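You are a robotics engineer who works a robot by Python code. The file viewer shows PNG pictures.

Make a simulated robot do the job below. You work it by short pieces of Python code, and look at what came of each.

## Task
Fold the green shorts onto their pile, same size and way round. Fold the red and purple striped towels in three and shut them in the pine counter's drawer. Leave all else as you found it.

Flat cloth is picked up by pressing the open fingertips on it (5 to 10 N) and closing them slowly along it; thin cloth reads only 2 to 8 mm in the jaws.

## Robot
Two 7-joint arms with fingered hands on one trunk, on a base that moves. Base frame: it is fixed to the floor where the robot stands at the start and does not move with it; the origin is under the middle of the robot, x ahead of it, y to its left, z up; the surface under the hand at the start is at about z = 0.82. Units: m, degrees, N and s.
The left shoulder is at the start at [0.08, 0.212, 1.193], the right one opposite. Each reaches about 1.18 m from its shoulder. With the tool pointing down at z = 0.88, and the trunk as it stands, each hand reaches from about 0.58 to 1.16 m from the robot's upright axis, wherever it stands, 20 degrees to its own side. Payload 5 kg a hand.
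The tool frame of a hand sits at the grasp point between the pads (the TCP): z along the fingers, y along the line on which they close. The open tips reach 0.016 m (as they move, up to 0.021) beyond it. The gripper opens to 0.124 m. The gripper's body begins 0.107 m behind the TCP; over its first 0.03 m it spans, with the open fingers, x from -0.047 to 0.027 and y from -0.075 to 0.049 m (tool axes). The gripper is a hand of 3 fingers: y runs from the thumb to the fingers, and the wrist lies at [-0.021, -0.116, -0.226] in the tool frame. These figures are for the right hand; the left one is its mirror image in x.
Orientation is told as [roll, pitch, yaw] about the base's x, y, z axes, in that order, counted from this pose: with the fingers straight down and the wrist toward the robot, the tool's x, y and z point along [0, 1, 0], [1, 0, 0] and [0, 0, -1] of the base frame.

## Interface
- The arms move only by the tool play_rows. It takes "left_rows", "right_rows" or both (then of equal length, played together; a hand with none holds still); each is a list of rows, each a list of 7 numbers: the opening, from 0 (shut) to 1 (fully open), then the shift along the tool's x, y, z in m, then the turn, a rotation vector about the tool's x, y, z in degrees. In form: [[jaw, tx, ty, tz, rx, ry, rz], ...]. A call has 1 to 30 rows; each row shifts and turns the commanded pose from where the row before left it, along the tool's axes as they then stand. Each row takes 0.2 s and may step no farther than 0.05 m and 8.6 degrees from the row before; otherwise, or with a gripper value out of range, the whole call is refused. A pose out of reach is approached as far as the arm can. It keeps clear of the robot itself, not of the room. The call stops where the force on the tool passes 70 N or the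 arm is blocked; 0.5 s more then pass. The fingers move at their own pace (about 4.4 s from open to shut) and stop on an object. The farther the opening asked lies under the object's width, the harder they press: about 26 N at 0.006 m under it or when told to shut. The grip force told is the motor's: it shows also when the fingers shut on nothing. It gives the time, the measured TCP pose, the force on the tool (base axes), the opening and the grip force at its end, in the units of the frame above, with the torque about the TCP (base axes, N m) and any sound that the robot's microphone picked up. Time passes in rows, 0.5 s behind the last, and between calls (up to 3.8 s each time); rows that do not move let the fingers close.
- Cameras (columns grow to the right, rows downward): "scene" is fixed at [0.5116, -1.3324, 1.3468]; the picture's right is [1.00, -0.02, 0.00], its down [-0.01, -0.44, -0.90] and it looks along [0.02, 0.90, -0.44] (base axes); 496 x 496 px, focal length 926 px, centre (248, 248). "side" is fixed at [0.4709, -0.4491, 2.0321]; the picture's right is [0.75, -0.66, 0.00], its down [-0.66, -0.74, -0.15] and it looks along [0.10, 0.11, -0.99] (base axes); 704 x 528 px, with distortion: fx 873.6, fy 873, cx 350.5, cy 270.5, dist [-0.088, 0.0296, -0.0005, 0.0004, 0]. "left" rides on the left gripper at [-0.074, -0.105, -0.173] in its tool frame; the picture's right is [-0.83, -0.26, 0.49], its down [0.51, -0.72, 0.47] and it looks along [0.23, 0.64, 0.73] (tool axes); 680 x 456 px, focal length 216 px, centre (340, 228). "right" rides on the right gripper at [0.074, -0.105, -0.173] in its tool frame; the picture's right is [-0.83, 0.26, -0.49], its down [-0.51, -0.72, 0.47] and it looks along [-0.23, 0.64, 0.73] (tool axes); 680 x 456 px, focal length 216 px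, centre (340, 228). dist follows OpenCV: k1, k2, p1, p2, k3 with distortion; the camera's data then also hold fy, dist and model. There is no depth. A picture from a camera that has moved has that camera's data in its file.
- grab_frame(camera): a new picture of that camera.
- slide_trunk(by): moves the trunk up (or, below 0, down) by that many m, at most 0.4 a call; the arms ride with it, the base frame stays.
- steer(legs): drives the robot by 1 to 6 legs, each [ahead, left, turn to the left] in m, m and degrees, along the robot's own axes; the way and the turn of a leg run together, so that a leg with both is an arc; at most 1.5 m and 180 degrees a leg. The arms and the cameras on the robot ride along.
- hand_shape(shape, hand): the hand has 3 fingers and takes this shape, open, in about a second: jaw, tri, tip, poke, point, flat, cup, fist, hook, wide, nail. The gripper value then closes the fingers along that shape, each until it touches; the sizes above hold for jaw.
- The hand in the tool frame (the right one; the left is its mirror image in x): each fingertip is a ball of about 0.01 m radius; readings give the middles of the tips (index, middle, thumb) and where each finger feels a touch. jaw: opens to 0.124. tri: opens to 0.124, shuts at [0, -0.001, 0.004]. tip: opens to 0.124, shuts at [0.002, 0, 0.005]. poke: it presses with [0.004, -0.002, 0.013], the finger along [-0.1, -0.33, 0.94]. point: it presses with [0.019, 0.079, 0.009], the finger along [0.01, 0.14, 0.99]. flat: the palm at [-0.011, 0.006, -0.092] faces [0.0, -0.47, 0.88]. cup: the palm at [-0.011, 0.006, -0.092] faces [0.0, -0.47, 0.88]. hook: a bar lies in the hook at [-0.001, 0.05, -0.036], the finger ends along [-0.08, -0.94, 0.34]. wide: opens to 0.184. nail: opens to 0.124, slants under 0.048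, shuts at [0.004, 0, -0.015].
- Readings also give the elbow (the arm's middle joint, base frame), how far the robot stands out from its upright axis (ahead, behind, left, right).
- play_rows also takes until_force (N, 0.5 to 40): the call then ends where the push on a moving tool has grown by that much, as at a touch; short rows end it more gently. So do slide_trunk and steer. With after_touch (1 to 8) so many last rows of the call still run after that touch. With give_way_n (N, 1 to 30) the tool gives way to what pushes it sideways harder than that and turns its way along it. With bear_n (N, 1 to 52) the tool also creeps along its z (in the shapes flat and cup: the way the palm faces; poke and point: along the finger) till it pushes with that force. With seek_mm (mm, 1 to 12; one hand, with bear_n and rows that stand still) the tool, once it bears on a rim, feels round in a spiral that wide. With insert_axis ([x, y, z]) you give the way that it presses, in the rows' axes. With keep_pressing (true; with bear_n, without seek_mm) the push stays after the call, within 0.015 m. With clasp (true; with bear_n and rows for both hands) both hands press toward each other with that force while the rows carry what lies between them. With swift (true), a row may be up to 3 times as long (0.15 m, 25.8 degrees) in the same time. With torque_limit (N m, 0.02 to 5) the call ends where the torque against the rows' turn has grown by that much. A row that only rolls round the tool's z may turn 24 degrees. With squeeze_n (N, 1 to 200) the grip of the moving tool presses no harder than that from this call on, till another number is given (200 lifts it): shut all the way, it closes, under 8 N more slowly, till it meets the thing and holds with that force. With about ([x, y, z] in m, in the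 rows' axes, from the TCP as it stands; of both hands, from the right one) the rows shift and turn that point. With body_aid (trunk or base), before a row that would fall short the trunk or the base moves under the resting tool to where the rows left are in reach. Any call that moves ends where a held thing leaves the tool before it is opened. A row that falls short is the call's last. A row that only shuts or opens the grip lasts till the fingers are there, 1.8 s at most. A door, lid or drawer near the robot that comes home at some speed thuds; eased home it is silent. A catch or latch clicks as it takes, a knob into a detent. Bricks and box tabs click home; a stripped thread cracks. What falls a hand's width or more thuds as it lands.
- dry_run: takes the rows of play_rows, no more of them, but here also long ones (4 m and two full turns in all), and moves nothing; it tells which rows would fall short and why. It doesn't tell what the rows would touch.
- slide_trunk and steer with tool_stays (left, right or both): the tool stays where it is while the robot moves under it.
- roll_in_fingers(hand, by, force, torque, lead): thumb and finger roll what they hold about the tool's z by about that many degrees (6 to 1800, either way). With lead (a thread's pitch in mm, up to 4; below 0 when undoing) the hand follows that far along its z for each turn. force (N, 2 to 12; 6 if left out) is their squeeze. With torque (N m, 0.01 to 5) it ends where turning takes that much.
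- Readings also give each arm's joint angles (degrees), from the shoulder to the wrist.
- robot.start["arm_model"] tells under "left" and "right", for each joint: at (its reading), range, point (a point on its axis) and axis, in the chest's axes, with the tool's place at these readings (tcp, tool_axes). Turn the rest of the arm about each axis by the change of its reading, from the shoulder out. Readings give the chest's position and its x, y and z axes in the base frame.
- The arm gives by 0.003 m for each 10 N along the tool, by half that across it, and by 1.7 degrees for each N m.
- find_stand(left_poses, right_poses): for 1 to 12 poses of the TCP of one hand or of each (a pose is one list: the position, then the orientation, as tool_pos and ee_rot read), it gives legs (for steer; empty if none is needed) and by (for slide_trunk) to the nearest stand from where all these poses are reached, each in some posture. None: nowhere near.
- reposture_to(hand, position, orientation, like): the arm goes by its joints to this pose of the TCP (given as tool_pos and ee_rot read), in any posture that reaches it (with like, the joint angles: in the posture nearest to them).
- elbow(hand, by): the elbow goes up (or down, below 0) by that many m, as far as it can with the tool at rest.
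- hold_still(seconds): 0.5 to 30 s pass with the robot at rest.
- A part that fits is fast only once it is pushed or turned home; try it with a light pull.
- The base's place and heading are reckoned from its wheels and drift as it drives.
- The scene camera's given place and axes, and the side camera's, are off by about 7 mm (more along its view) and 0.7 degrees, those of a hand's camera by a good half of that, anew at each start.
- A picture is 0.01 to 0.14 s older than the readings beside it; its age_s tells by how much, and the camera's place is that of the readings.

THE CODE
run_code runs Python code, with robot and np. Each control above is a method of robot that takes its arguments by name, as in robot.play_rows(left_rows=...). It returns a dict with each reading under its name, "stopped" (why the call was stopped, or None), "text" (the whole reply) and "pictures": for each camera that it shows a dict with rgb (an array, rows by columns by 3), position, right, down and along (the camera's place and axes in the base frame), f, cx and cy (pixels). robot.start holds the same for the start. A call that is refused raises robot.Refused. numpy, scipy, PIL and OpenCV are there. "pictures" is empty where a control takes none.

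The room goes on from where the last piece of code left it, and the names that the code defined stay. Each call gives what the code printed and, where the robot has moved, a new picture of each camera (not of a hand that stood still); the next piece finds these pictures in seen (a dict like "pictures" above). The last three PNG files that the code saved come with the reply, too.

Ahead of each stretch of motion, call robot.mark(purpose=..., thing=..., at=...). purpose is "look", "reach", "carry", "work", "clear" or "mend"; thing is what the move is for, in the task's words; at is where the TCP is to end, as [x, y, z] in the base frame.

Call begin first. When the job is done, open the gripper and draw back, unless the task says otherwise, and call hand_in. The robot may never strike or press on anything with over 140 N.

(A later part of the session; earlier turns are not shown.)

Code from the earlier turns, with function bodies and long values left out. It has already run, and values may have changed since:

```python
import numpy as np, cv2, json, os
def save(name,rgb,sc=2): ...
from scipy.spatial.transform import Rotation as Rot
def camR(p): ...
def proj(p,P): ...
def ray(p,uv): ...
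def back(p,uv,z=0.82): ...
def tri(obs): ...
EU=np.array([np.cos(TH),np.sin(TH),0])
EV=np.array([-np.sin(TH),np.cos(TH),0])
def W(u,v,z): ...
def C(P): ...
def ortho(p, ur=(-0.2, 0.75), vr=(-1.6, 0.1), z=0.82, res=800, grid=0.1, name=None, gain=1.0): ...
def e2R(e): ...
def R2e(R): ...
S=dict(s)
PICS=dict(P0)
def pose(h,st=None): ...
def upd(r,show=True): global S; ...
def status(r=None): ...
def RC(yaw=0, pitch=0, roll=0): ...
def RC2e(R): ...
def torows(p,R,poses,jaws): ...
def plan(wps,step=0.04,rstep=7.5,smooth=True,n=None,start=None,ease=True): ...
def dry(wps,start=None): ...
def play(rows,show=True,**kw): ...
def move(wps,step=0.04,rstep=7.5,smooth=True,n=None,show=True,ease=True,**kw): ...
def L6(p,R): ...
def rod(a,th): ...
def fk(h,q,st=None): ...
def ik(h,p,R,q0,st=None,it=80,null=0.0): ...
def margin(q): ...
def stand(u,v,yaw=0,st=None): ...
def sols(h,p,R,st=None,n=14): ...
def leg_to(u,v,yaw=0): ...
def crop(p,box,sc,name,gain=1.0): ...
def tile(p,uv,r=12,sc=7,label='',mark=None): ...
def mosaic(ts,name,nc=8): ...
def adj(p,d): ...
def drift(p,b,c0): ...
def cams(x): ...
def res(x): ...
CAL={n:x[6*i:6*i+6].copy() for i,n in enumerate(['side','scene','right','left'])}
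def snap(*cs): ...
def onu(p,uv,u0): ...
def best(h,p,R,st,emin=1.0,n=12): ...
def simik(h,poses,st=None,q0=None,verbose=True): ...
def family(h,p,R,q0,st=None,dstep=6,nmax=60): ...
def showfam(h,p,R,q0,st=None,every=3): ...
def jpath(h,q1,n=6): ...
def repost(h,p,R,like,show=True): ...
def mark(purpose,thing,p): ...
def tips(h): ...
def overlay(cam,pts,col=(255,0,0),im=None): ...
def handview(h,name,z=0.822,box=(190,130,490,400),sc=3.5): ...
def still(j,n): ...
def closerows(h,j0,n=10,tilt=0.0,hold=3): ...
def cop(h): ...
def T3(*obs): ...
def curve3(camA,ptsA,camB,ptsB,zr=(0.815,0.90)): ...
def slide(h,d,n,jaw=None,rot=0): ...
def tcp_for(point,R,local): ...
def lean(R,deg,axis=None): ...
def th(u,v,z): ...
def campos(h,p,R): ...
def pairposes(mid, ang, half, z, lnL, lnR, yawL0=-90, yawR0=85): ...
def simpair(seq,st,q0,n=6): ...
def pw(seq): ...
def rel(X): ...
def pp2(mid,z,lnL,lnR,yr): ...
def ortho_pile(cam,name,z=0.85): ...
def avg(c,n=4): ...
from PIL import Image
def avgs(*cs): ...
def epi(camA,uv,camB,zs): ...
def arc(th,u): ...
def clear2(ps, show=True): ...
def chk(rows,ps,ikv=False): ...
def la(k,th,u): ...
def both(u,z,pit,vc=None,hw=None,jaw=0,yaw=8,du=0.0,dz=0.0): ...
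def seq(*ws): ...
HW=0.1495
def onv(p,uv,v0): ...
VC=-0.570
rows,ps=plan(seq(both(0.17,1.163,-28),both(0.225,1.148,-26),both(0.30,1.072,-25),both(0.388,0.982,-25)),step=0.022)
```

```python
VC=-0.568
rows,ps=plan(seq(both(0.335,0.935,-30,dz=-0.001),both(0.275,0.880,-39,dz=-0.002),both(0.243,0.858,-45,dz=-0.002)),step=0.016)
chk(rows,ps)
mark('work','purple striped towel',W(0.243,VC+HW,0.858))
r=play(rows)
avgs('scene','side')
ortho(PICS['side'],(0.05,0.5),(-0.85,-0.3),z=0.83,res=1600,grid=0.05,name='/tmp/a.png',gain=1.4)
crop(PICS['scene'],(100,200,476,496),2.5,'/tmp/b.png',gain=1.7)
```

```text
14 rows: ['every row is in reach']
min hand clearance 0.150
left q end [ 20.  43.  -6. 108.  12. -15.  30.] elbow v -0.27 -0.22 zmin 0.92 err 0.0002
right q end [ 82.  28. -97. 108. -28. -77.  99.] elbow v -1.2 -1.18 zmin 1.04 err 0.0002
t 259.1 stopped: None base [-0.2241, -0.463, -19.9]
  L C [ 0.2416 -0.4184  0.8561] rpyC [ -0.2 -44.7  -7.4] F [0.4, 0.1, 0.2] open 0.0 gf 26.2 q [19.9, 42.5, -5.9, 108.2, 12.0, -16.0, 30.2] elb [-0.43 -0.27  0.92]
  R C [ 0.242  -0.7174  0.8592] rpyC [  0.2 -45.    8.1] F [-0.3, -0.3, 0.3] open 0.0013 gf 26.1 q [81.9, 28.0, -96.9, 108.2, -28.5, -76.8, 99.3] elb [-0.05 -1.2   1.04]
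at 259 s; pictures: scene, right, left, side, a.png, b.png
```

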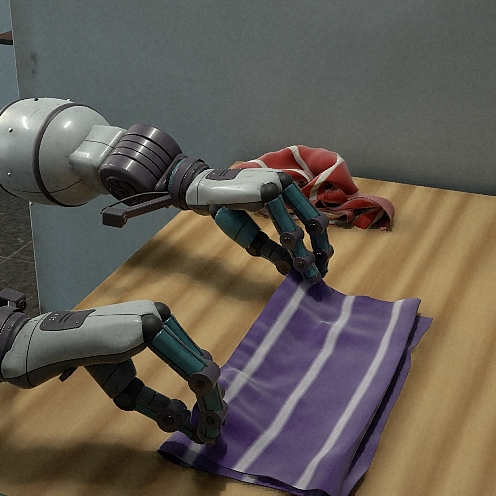

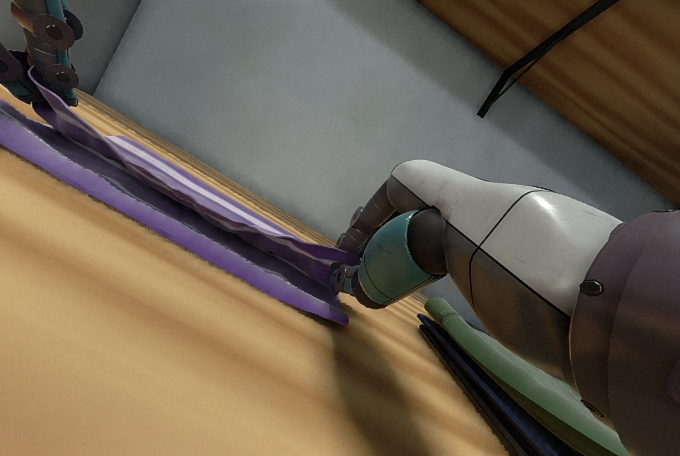

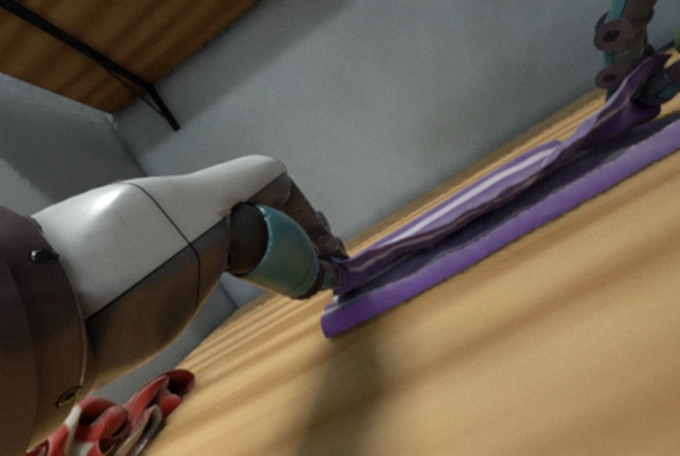

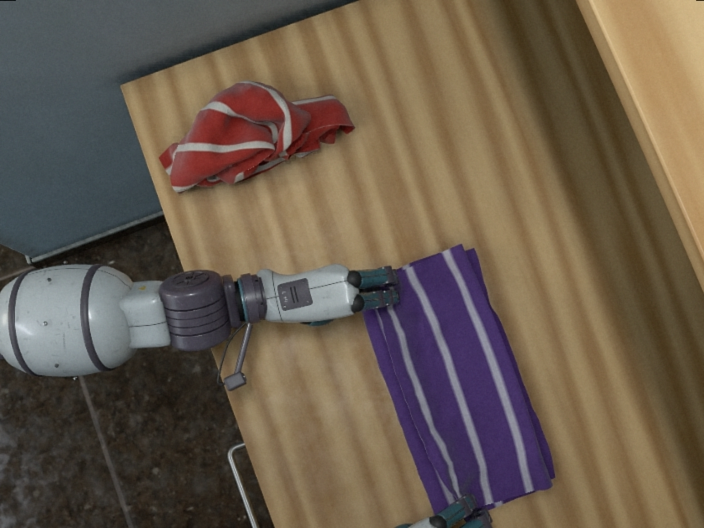

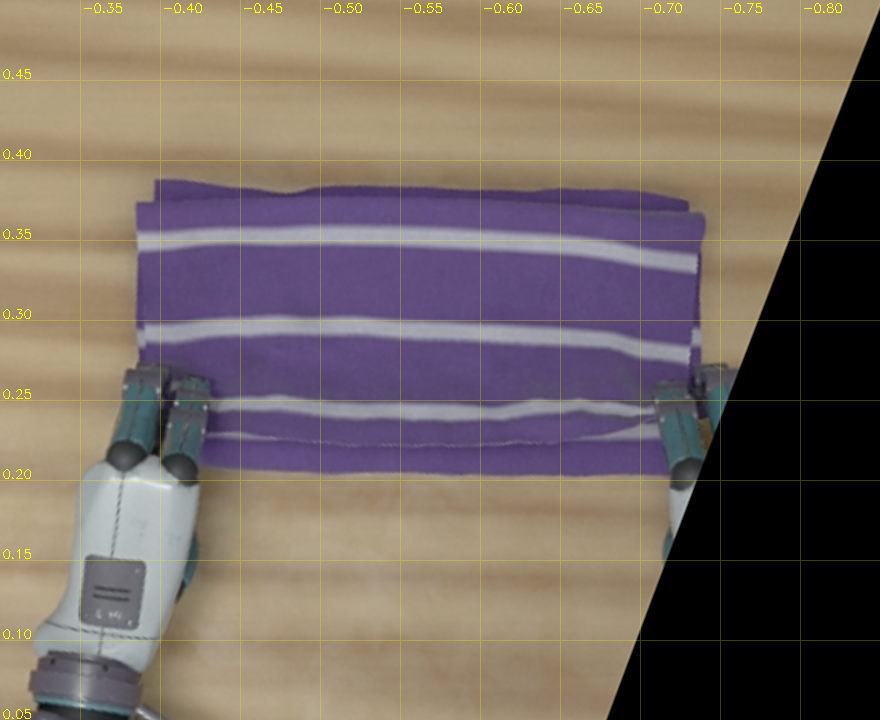

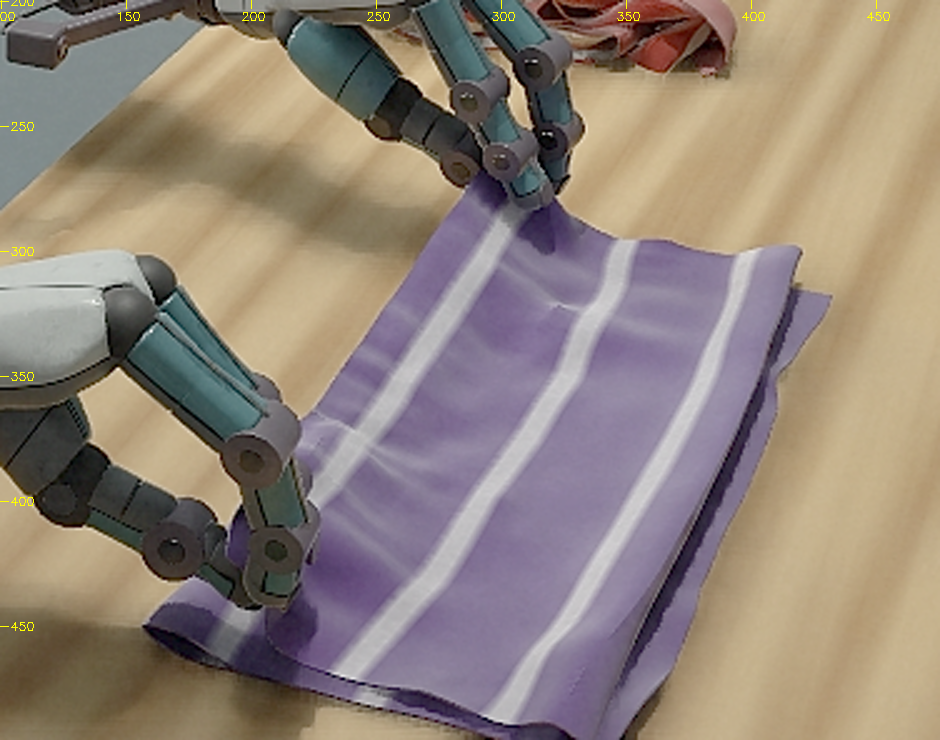

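```python
rows,ps=plan(seq(both(0.234,0.862,-45,dz=-0.002,jaw=0.22),both(0.20,0.866,-45,dz=-0.002,jaw=0.25),both(0.165,0.875,-45,jaw=0.3),both(0.13,0.91,-42,jaw=0.35)),step=0.015)
rows={h:[[0.1,0,0,0,0,0,0],[0.2,0,0.002,-0.002,0,0,0]]+rows[h] for h in rows}
chk(rows,ps)
mark('clear','purple striped towel',W(0.13,VC+HW,0.91))
r=play(rows)
avgs('scene','side')
ortho(PICS['side'],(0.05,0.5),(-0.85,-0.3),z=0.828,res=1600,grid=0.05,name='/tmp/a.png',gain=1.4)
crop(PICS['scene'],(100,200,476,496),2.5,'/tmp/b.png',gain=1.7)
im=np.concatenate([robot.start['pictures']['left']['rgb'],robot.start['pictures']['right']['rgb']],1); Image.fromarray(im).save('/tmp/c.png')
```

```text
12 rows: ['every row is in reach']
min hand clearance 0.156
left q end [  2.  47.   7. 126.  14. -22.  33.] elbow v -0.27 -0.24 zmin 0.92 err 0.0003
right q end [ 81.  29. -97. 125. -26. -91.  92.] elbow v -1.21 -1.2 zmin 1.03 err 0.0002
t 262.7 stopped: None base [-0.2242, -0.463, -19.9]
  L C [ 0.1302 -0.4197  0.9131] rpyC [ -0.  -42.   -8.2] F [0.6, 0.0, 0.2] open 0.0429 gf 0.1 q [2.1, 47.6, 7.4, 125.8, 14.5, -22.5, 33.1] elb [-0.52 -0.24  0.97]
  R C [ 0.1303 -0.7166  0.9135] rpyC [ -0.5 -41.9   8.4] F [0.0, 0.0, 0.1] open 0.0422 gf 0.0 q [81.2, 29.3, -97.1, 125.3, -25.5, -91.0, 91.4] elb [-0.06 -1.21  1.04]
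at 263 s; pictures: scene, right, left, side, a.png, b.png, c.png
```

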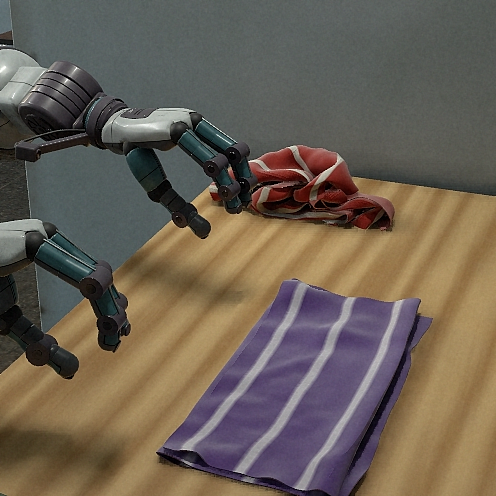

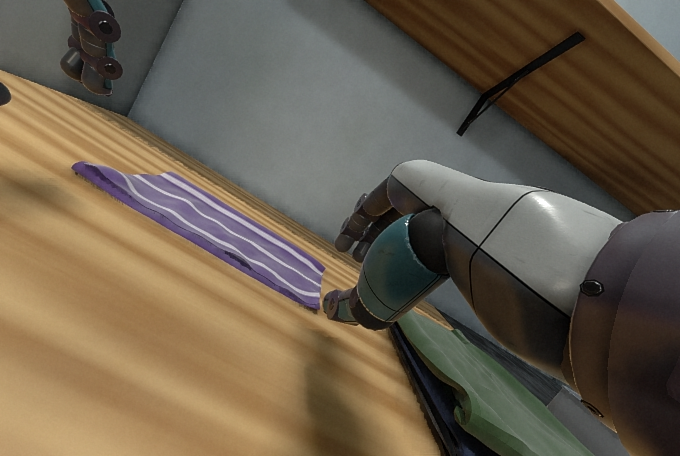

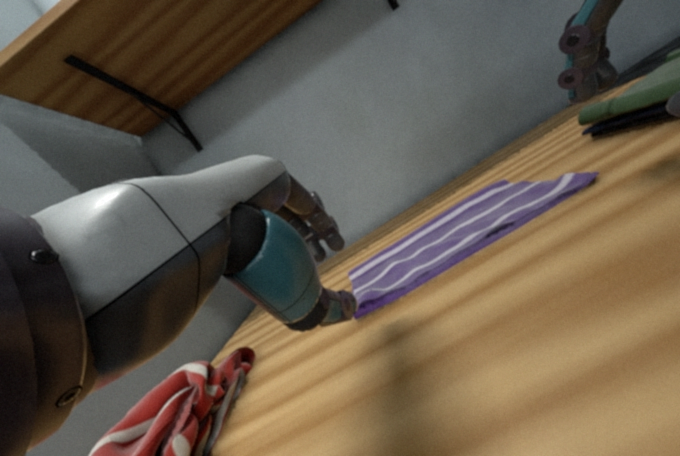

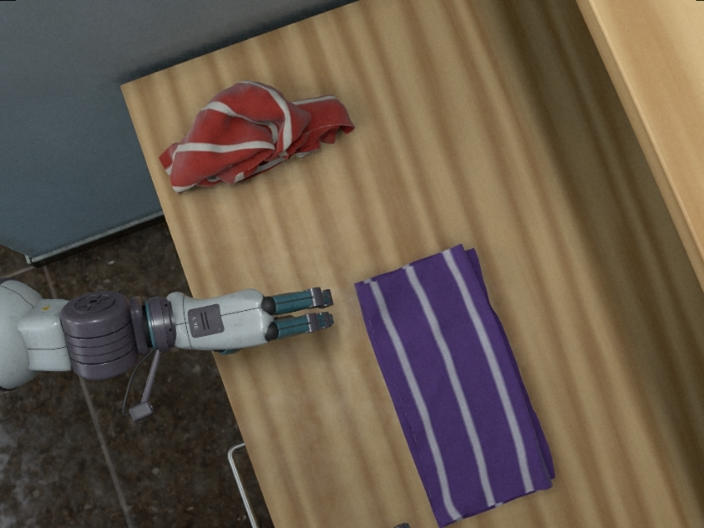

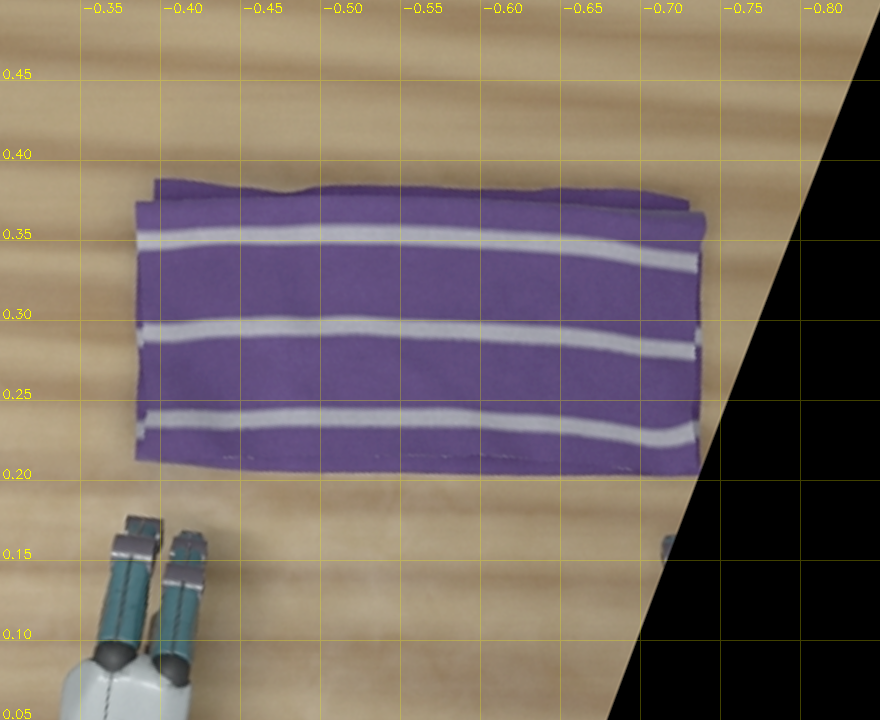

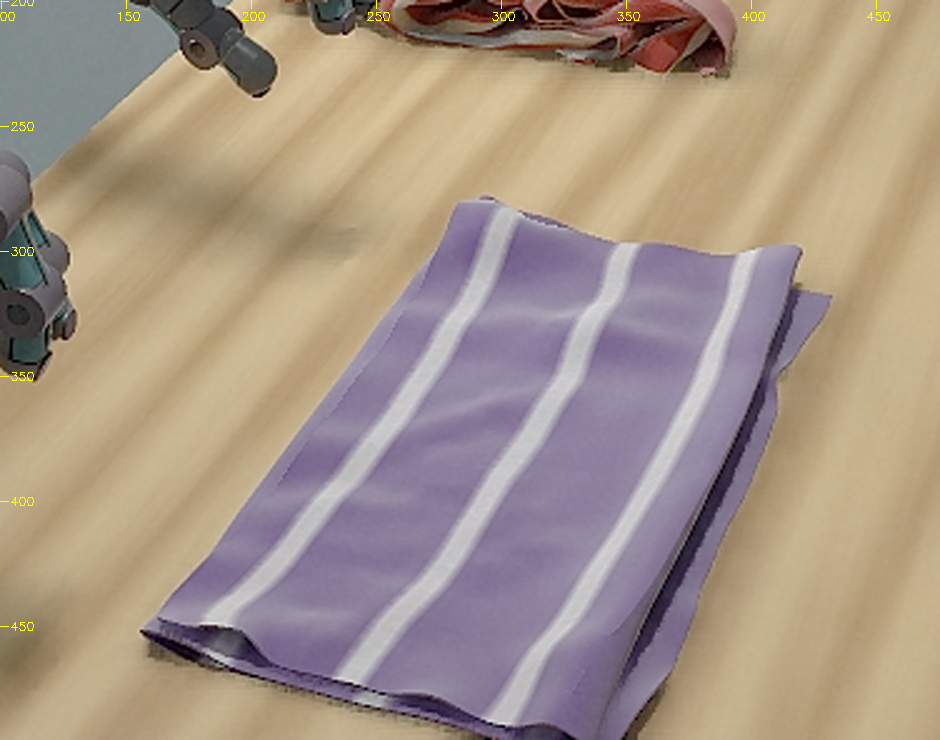

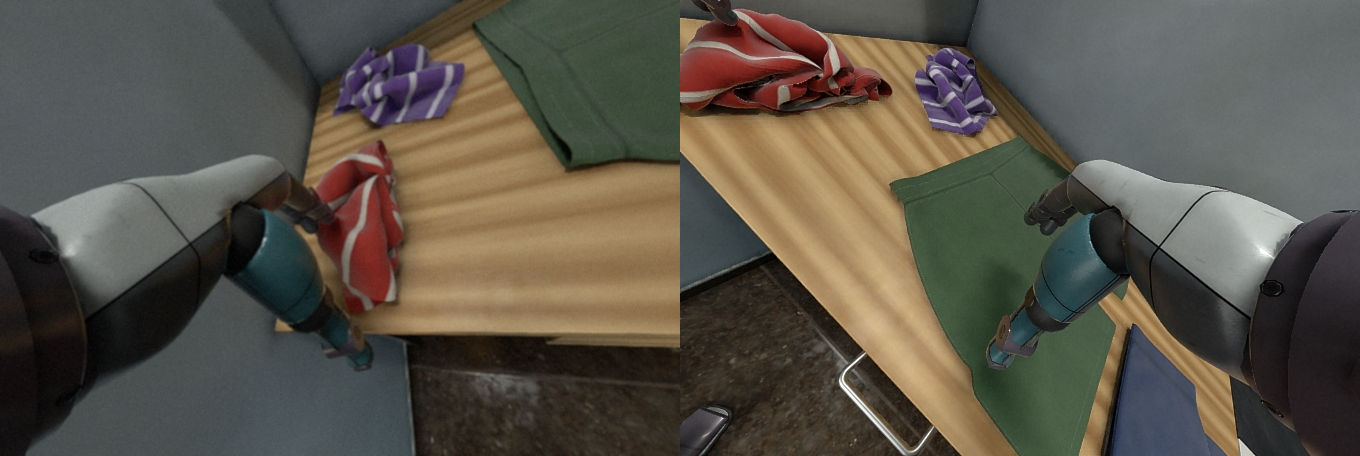

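```python
sr=adj(robot.start['pictures']['right'],CAL['right']); sl=adj(robot.start['pictures']['left'],CAL['left'])
crop(sr,(130,330,290,456),6,'/tmp/a.png',1.6)
crop(PICS['side'],(200,420,300,528),8,'/tmp/b.png',1.6)
print('bar corner L',T3((sr,(160,378)),('side',(230,452))))
print('post L at edge',T3((sr,(183,353)),('side',(243,446))))
for uv in [(160,378),(183,353),(228,453),(252,430)]: print(uv,C(back(sr,uv,0.757)).round(3))
def P6(p,R): return [float(x) for x in p]+[float(x) for x in R2e(R)]
for uo in (-0.36,-0.44):
  for pit in (-60,-30):
    Lp=[P6(W(-0.04,-0.60,0.757),RC(0,pit)),P6(W(uo,-0.60,0.757),RC(0,pit)),P6(W(0.245,-0.44,0.835),RC(-8,0)),P6(W(-0.18,-0.48,0.75),RC(-8,-35))]
    Rp_=[P6(W(0.245,-0.68,0.835),RC(8,0)),P6(W(-0.18,-0.72,0.75),RC(8,-35))]
    r=robot.find_stand(left_poses=Lp,right_poses=Rp_); print(uo,pit,r['text'][:300])
```

```text
bar corner L (array([-0.0457, -0.5456,  0.6886]), array([0.0036, 0.0036]))
post L at edge (array([-0.0088, -0.5457,  0.8022]), array([0.005, 0.005]))
(160, 378) [-0.038 -0.552  0.757]
(183, 353) [-0.007 -0.547  0.757]
(228, 453) [-0.039 -0.678  0.757]
(252, 430) [-0.009 -0.686  0.757]
-0.36 -60 legs: [[-0.075, 0.0, 0.0]]
by: 0.0
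-0.36 -30 legs: []
by: 0.0
-0.44 -60 legs: [[0.0, -0.075, 0.0]]
by: 0.0
-0.44 -30 legs: [[0.0, -0.075, 0.0]]
by: 0.0
at 263 s; pictures: scene, side, a.png, b.png
```

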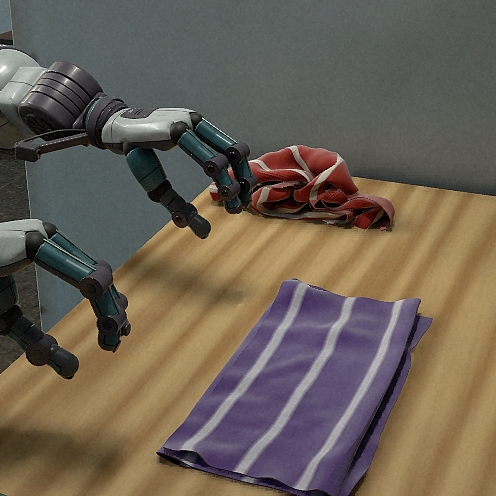

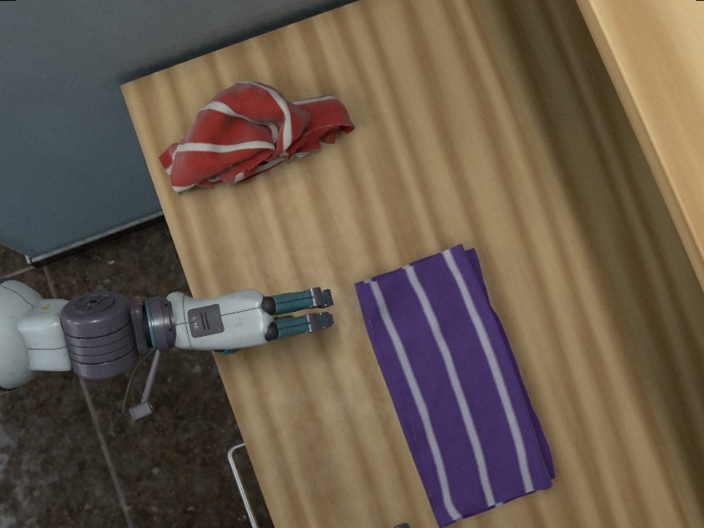

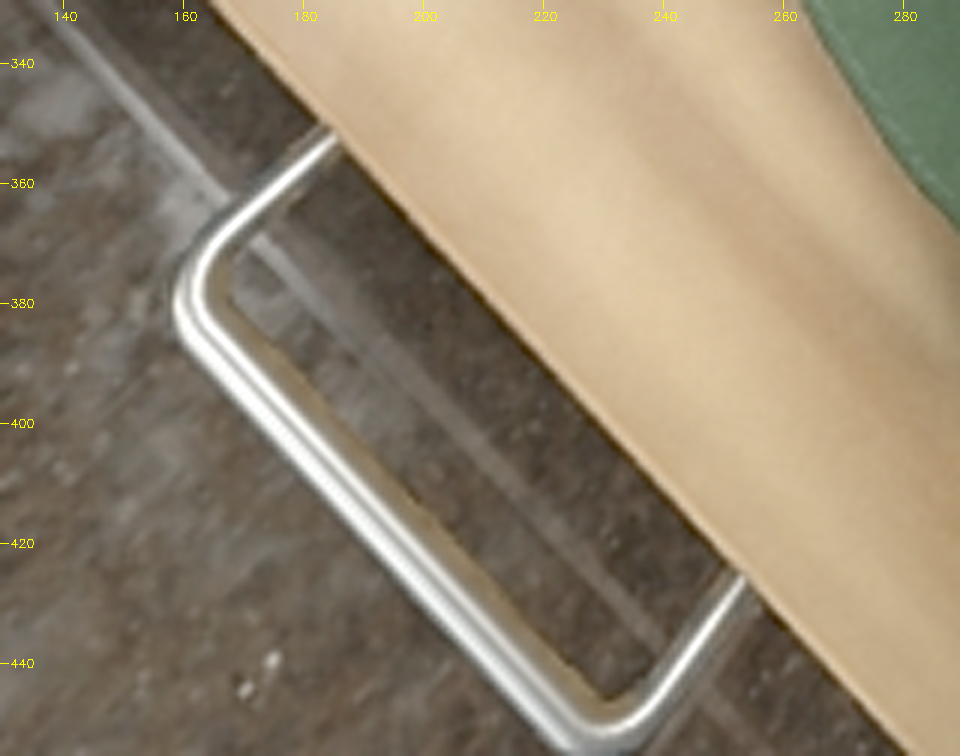

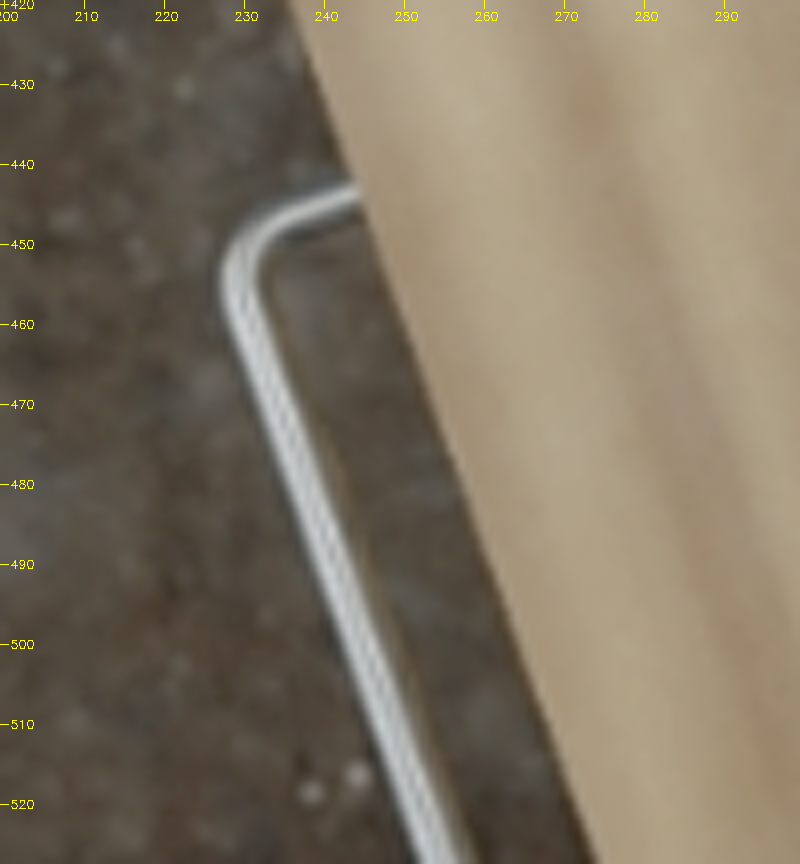

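```python
mark('reach','drawer',W(-0.16,-0.34,0.913))
r=upd(robot.steer(legs=[leg_to(-0.78,-0.72,0.9)]))
print(C(np.array(S['robot x, y, heading'][:2]+[0])))
avgs('left','right','side','scene')
Image.fromarray(np.concatenate([crop(PICS['left'],(0,0,680,456),1.2,None,1.5),crop(PICS['right'],(0,0,680,456),1.2,None,1.5)],0)).save('/tmp/a.png')
```

```text
t 265.4 stopped: None base [-0.4799, -0.2723, -20.7]
  L C [-0.1719 -0.3388  0.9129] rpyC [ -0.  -42.   -8.7] F [0.3, 0.0, 0.5] open 0.0429 gf 0.1 q [2.1, 47.6, 7.4, 125.8, 14.5, -22.5, 33.1] elb [-0.82 -0.15  0.97]
  R C [-0.174  -0.6366  0.9127] rpyC [ -0.4 -41.9   7.9] F [-0.1, -0.4, 0.1] open 0.0422 gf 0.1 q [81.2, 29.3, -97.1, 125.3, -25.6, -91.0, 91.4] elb [-0.37 -1.13  1.04]
[-0.7968 -0.7186  0.    ]
at 265 s; pictures: scene, right, left, side, a.png
```

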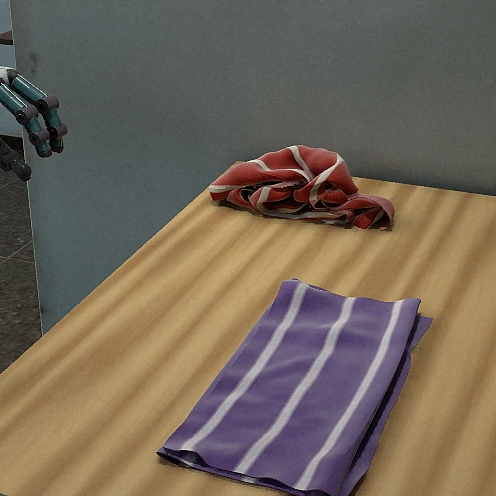

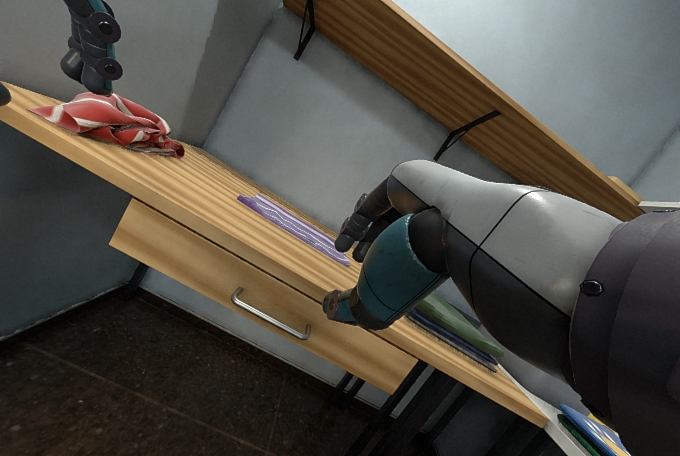

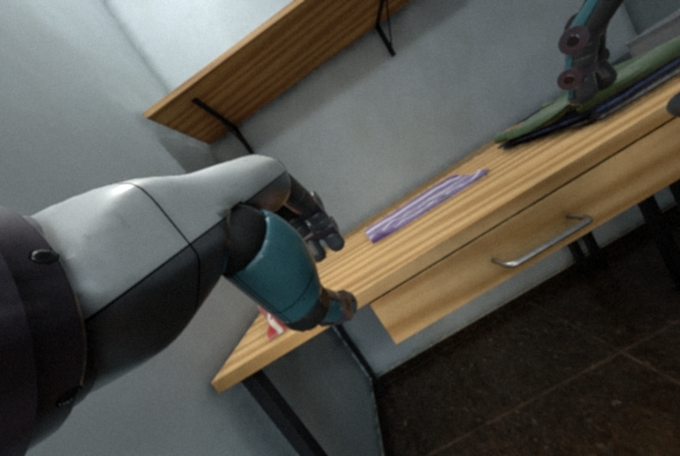

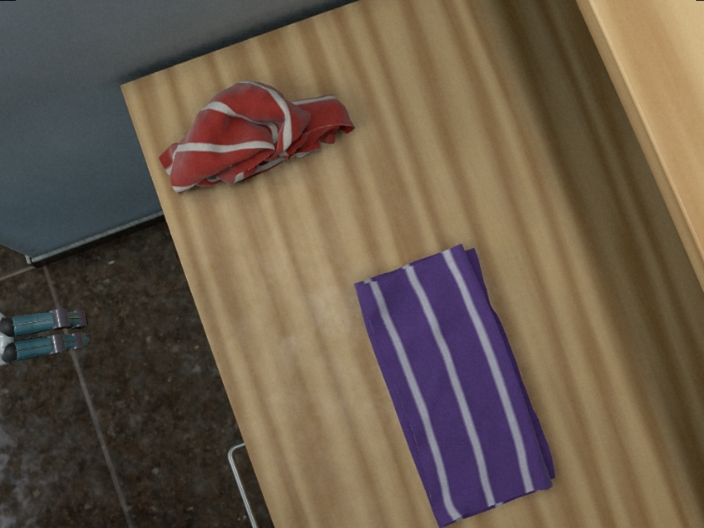

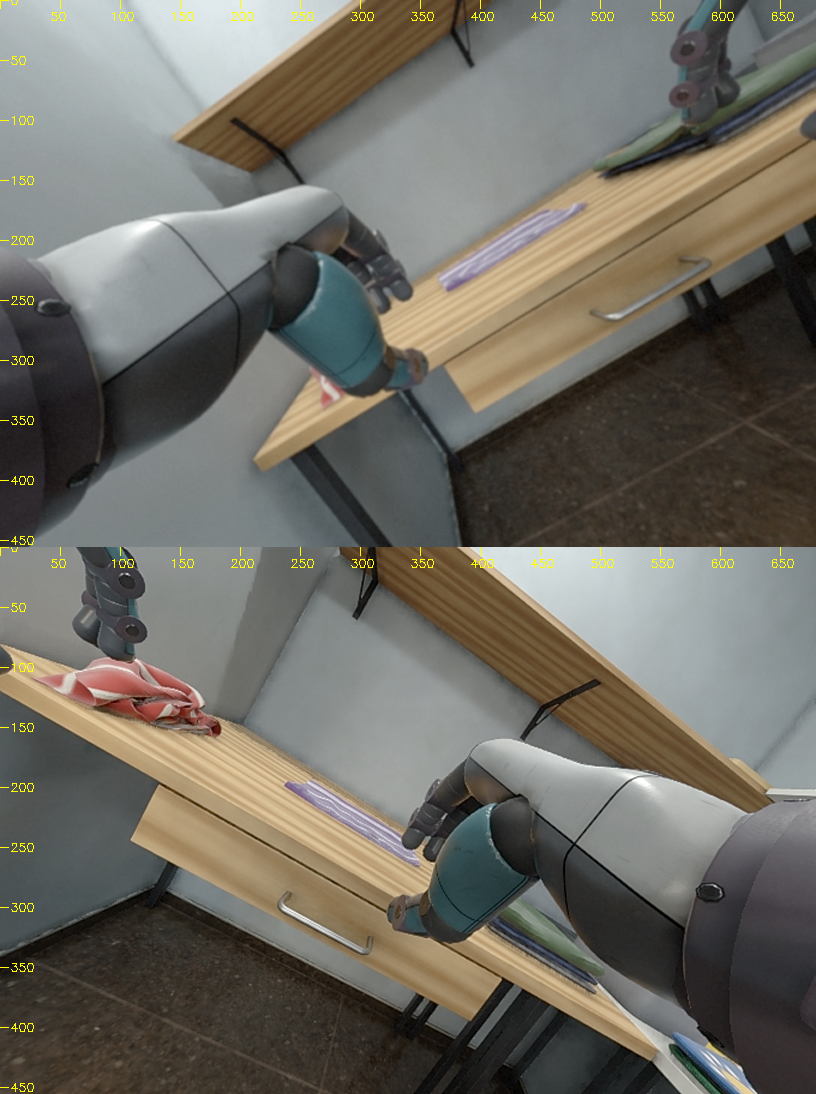

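```python
crop(PICS['right'],(215,270,335,350),8,'/tmp/a.png',1.4)
crop(PICS['left'],(480,200,600,280),8,'/tmp/b.png',1.4)
print('bar L',T3(('right',(234,299)),('left',(509,264))), T3(('right',(234,299)),('left',(509,264)),('side',(230,452))))
print('bar R',T3(('right',(305,336)),('left',(589,221))))
print('post L',T3(('right',(240,288)),('left',(494,260))))
print('post R',T3(('right',(309,325)),('left',(569,217))))
print('front BL',T3(('right',(109,243)),('left',(396,343))))
print('front TL',T3(('right',(133,198)),('left',(371,304))))
print('front BR',C(back(PICS['right'],(393,394),0.69)).round(3), onu(PICS['right'],(393,394),0.0).round(3))
print('counter corner',T3(('left',(212,383)),('side',(121,86))), C(back(PICS['left'],(212,383),0.82)).round(3), C(back(PICS['side'],(121,86),0.82)).round(3))
print('purple NL',T3(('right',(238,198)),('left',(373,241))), C(back(PICS['side'],(355,284),0.83)).round(3))
t=tips('left'); print(proj(PICS['side'],t).round(0),proj(PICS['scene'],t).round(0))
im=overlay(PICS['side'],t); crop(im,(0,290,120,380),8,'/tmp/c.png',1.3)
```

```text
bar L (array([-0.0294, -0.5476,  0.7302]), array([0.0007, 0.0007])) (array([-0.0394, -0.5449,  0.7369]), array([0.0041, 0.0022, 0.0026]))
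bar R (array([-0.0222, -0.6882,  0.7253]), array([0.003, 0.003]))
post L (array([-0.0011, -0.5425,  0.733 ]), array([0.0011, 0.0011]))
post R (array([ 0.0099, -0.6909,  0.7276]), array([0.0032, 0.0032]))
front BL (array([-0.0082, -0.3183,  0.6923]), array([0.0002, 0.0002]))
front TL (array([-0.0092, -0.3202,  0.7832]), array([0.001, 0.001]))
front BR [ 0.01  -0.922  0.69 ] [ 0.    -0.914  0.697]
counter corner (array([-0.0066,  0.0187,  0.8072]), array([0.0014, 0.0014])) [-0.035 -0.011  0.82 ] [-0.004  0.012  0.82 ]
purple NL (array([ 0.2152, -0.3847,  0.8199]), array([0.0006, 0.0006])) [ 0.214 -0.386  0.83 ]
[[ 81. 347.]
 [ 77. 328.]
 [ 55. 350.]] [[ 38. 160.]
 [ 50. 155.]
 [ 18. 181.]]
at 265 s; pictures: a.png, b.png, c.png
```

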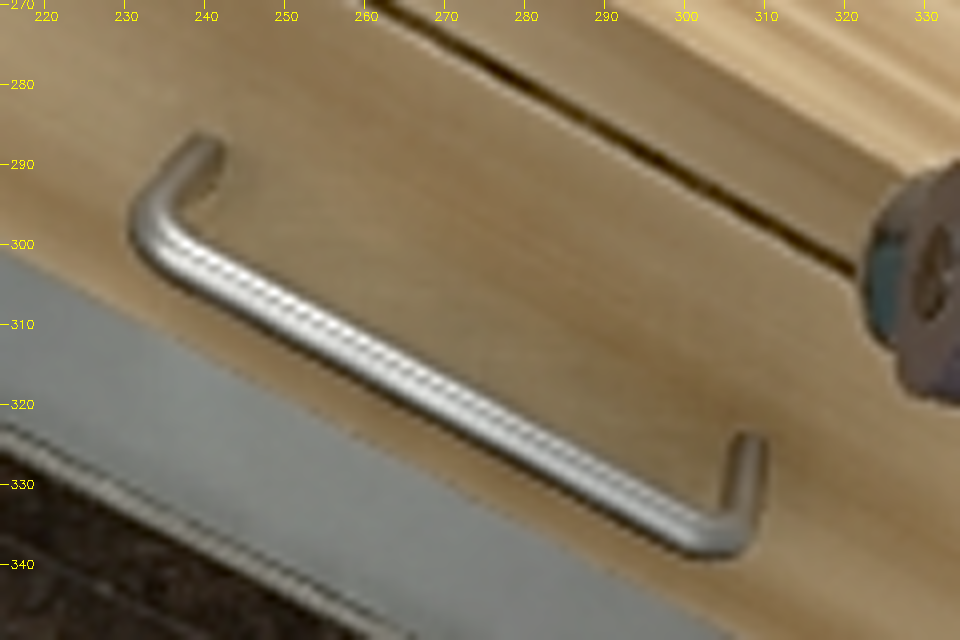

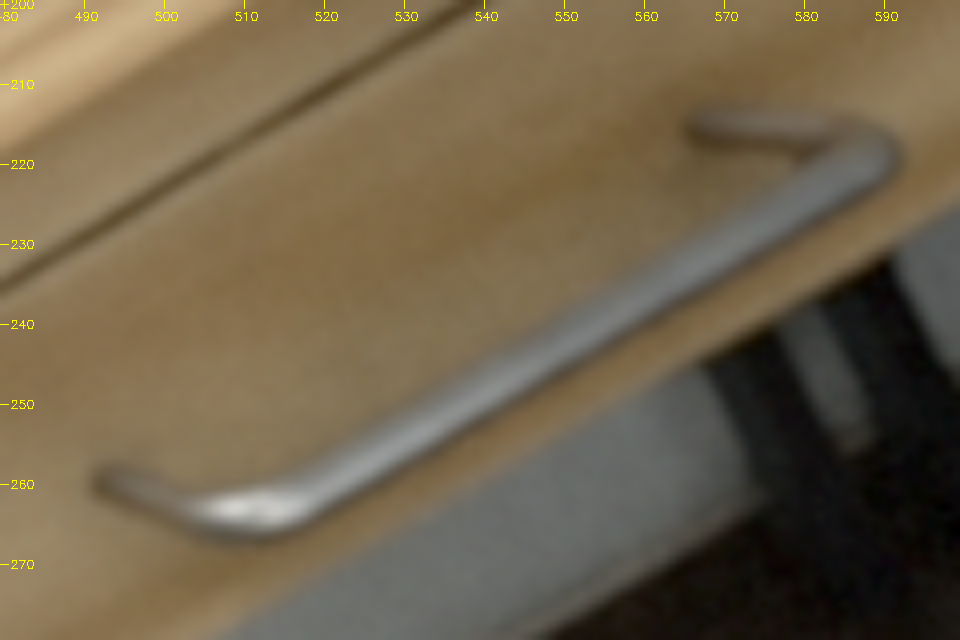

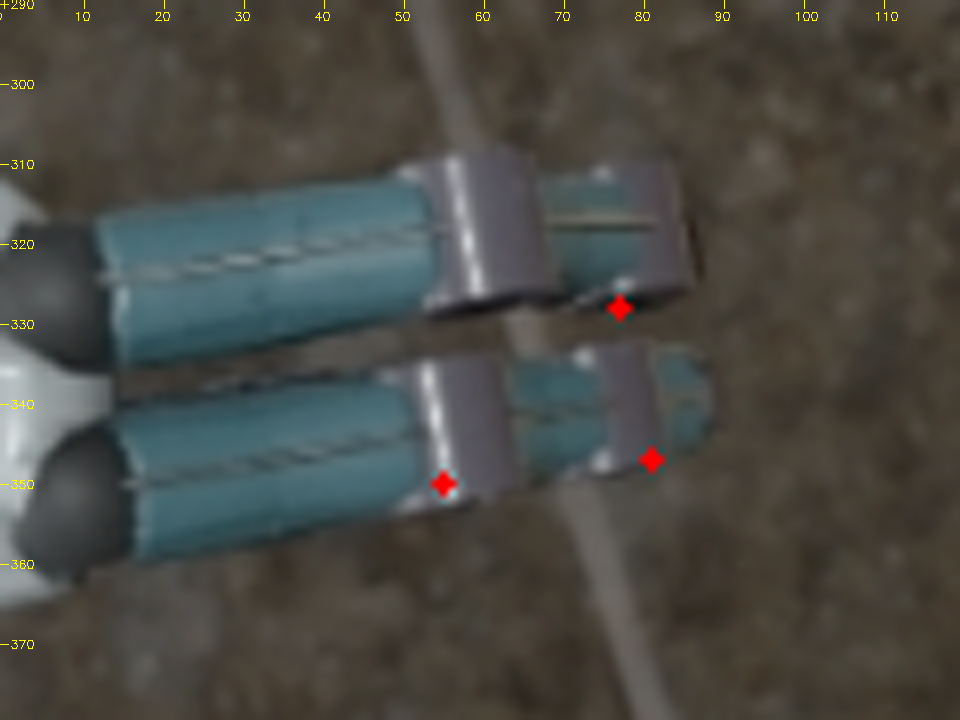

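```python
def RH(pit,sw): return RC(0,pit)@Rot.from_euler('y',sw,degrees=True).as_matrix()
for pit,sw,pit2 in [(-70,0,-70),(-70,0,-50),(-70,20,-70),(-70,-20,-70),(-70,-25,-55)]:
    R=RH(pit,sw); print(pit,sw,'wrist off',(R@np.array([0.021,-0.116,-0.226]))@EU,(R@np.array([0.021,-0.116,-0.226]))@EV)
    wps={'left':[(W(-0.10,-0.60,0.76),R,0.2),(W(-0.033,-0.60,0.733),R,0.2),(W(-0.45,-0.60,0.733),RH(pit2,sw),0.2)]}
    rows,ps=plan(wps,step=0.045,smooth=False)
    t=robot.dry_run(left_rows=rows['left'])['text']; print(len(rows['left']),t[:330].replace('\n',' | '))
    o=simik('left',ps['left'],verbose=False); print('   ',o[9][0].round(0),o[9][2].round(2),o[-1][0].round(0),o[-1][2].round(2),round(o[-1][1],3))
```

```text
-70 0 wrist off -0.2520448689233929 0.020999999999999994
19 every row is in reach | left fingertips at the last pose, as now bent (base frame): [[-0.103, -0.3, 0.761], [-0.094, -0.277, 0.761], [-0.121, -0.284, 0.702]]
    [ 17. -12.   4.  88. -20.  26.   9.] [-0.75 -0.6   0.81] [-26. -13.   1. 111. -18.  47.   8.] [-1.07 -0.62  0.95] 0.0
-70 0 wrist off -0.2520448689233929 0.020999999999999994
19 every row is in reach | left fingertips at the last pose, as now bent (base frame): [[-0.095, -0.303, 0.753], [-0.086, -0.28, 0.753], [-0.13, -0.28, 0.706]]
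    [ 17. -12.   3.  90. -20.  23.   9.] [-0.76 -0.6   0.81] [-31. -10.  -4. 124. -21.  18.  11.] [-1.1  -0.6   0.98] 0.0
-70 20 wrist off -0.24598662859993076 -0.05756300735509704
19 every row is in reach | left fingertips at the last pose, as now bent (base frame): [[-0.099, -0.299, 0.759], [-0.098, -0.274, 0.762], [-0.12, -0.282, 0.702]]
    [ 19. -22.   7.  85.  -2.  33. -28.] [-0.74 -0.68  0.83] [-26. -20.  -3. 108.  -3.  51. -21.] [-1.05 -0.67  0.96] 0.0
-70 -20 wrist off -0.23248808879651348 0.09703009742810517
19 every row is in reach | left fingertips at the last pose, as now bent (base frame): [[-0.106, -0.3, 0.762], [-0.09, -0.281, 0.759], [-0.121, -0.285, 0.702]]
    [ 21.  10. -12.  86.  -3.  28.  20.] [-0.73 -0.43  0.8 ] [-22.  11.  -8. 111.  -4.  45.  13.] [-1.05 -0.42  0.92] 0.0
-70 -25 wrist off -0.22380764728291558 0.11454419068116771
19 every row is in reach | left fingertips at the last pose, as now bent (base frame): [[-0.1, -0.302, 0.758], [-0.084, -0.284, 0.752], [-0.129, -0.282, 0.704]]
    [ 23.  15. -16.  85.   1.  28.  23.] [-0.71 -0.39  0.81] [-25.  18. -10. 119.   1.  26.  18.] [-1.05 -0.36  0.95] 0.0
at 265 s; pictures: scene, side
```

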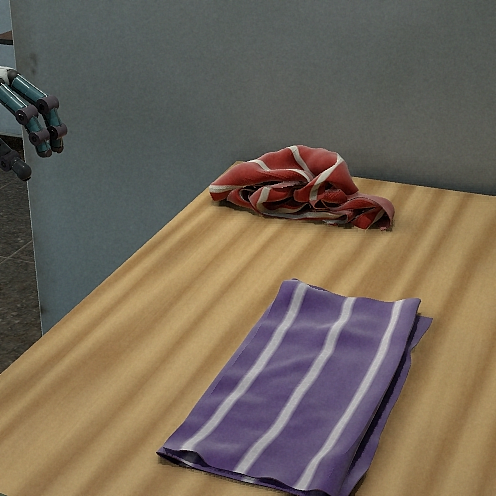

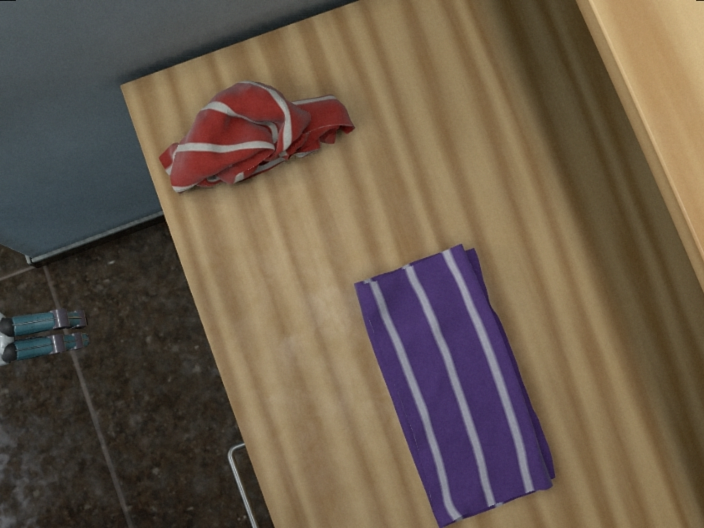

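```python
RD=RH(-70,-15)
pb=W(-0.033,-0.607,0.733)
pre=pb-0.035*RD[:,2]
wps={'left':[(W(-0.125,-0.53,0.80),RH(-62,-12),0.26),(pre,RD,0.24)],'right':[(W(-0.15,-0.73,0.98),RC(8,-28),0.45),(W(-0.12,-0.75,1.02),RC(8,-20),0.5)]}
rows,ps=plan(wps,step=0.035)
chk(rows,ps)
mark('reach','drawer',pre)
r=play(rows)
avgs('left','right','side')
t=tips('left'); im=overlay(PICS['left'],t); im=overlay(PICS['left'],np.array([W(-0.033,v,0.733) for v in np.arange(-0.69,-0.54,0.02)]),(0,255,255),im); crop(im,(240,160,480,360),4,'/tmp/a.png',1.3)
im=overlay(PICS['side'],t); im=overlay(PICS['side'],np.array([W(-0.033,v,0.733) for v in np.arange(-0.69,-0.54,0.02)]),(0,255,255),im); crop(im,(130,400,290,528),6,'/tmp/b.png',1.3)
```

```text
11 rows: ['every row is in reach']
min hand clearance 0.147
left q end [20.  5. -8. 88. -8. 25. 18.] elbow v -0.47 -0.17 zmin 0.8 err 0.0
right q end [ 96.  44. -83. 130.  21. -81.  79.] elbow v -1.23 -1.14 zmin 1.04 err 0.0
t 268.1 stopped: None base [-0.48, -0.2722, -20.7]
  L C [-0.0642 -0.5982  0.7447] rpyC [-15.4 -70.    0.7] F [0.5, 0.0, 0.6] open 0.0291 gf 0.1 q [19.8, 5.0, -8.0, 87.7, -6.6, 25.0, 17.0] elb [-0.73 -0.47  0.8 ]
  R C [-0.121  -0.75    1.0209] rpyC [  0.  -20.2   8. ] F [-0.5, 0.0, -0.2] open 0.0603 gf 0.0 q [95.5, 44.0, -81.8, 129.8, 21.1, -81.5, 78.7] elb [-0.38 -1.23  1.17]
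at 268 s; pictures: scene, right, left, side, a.png, b.png
```

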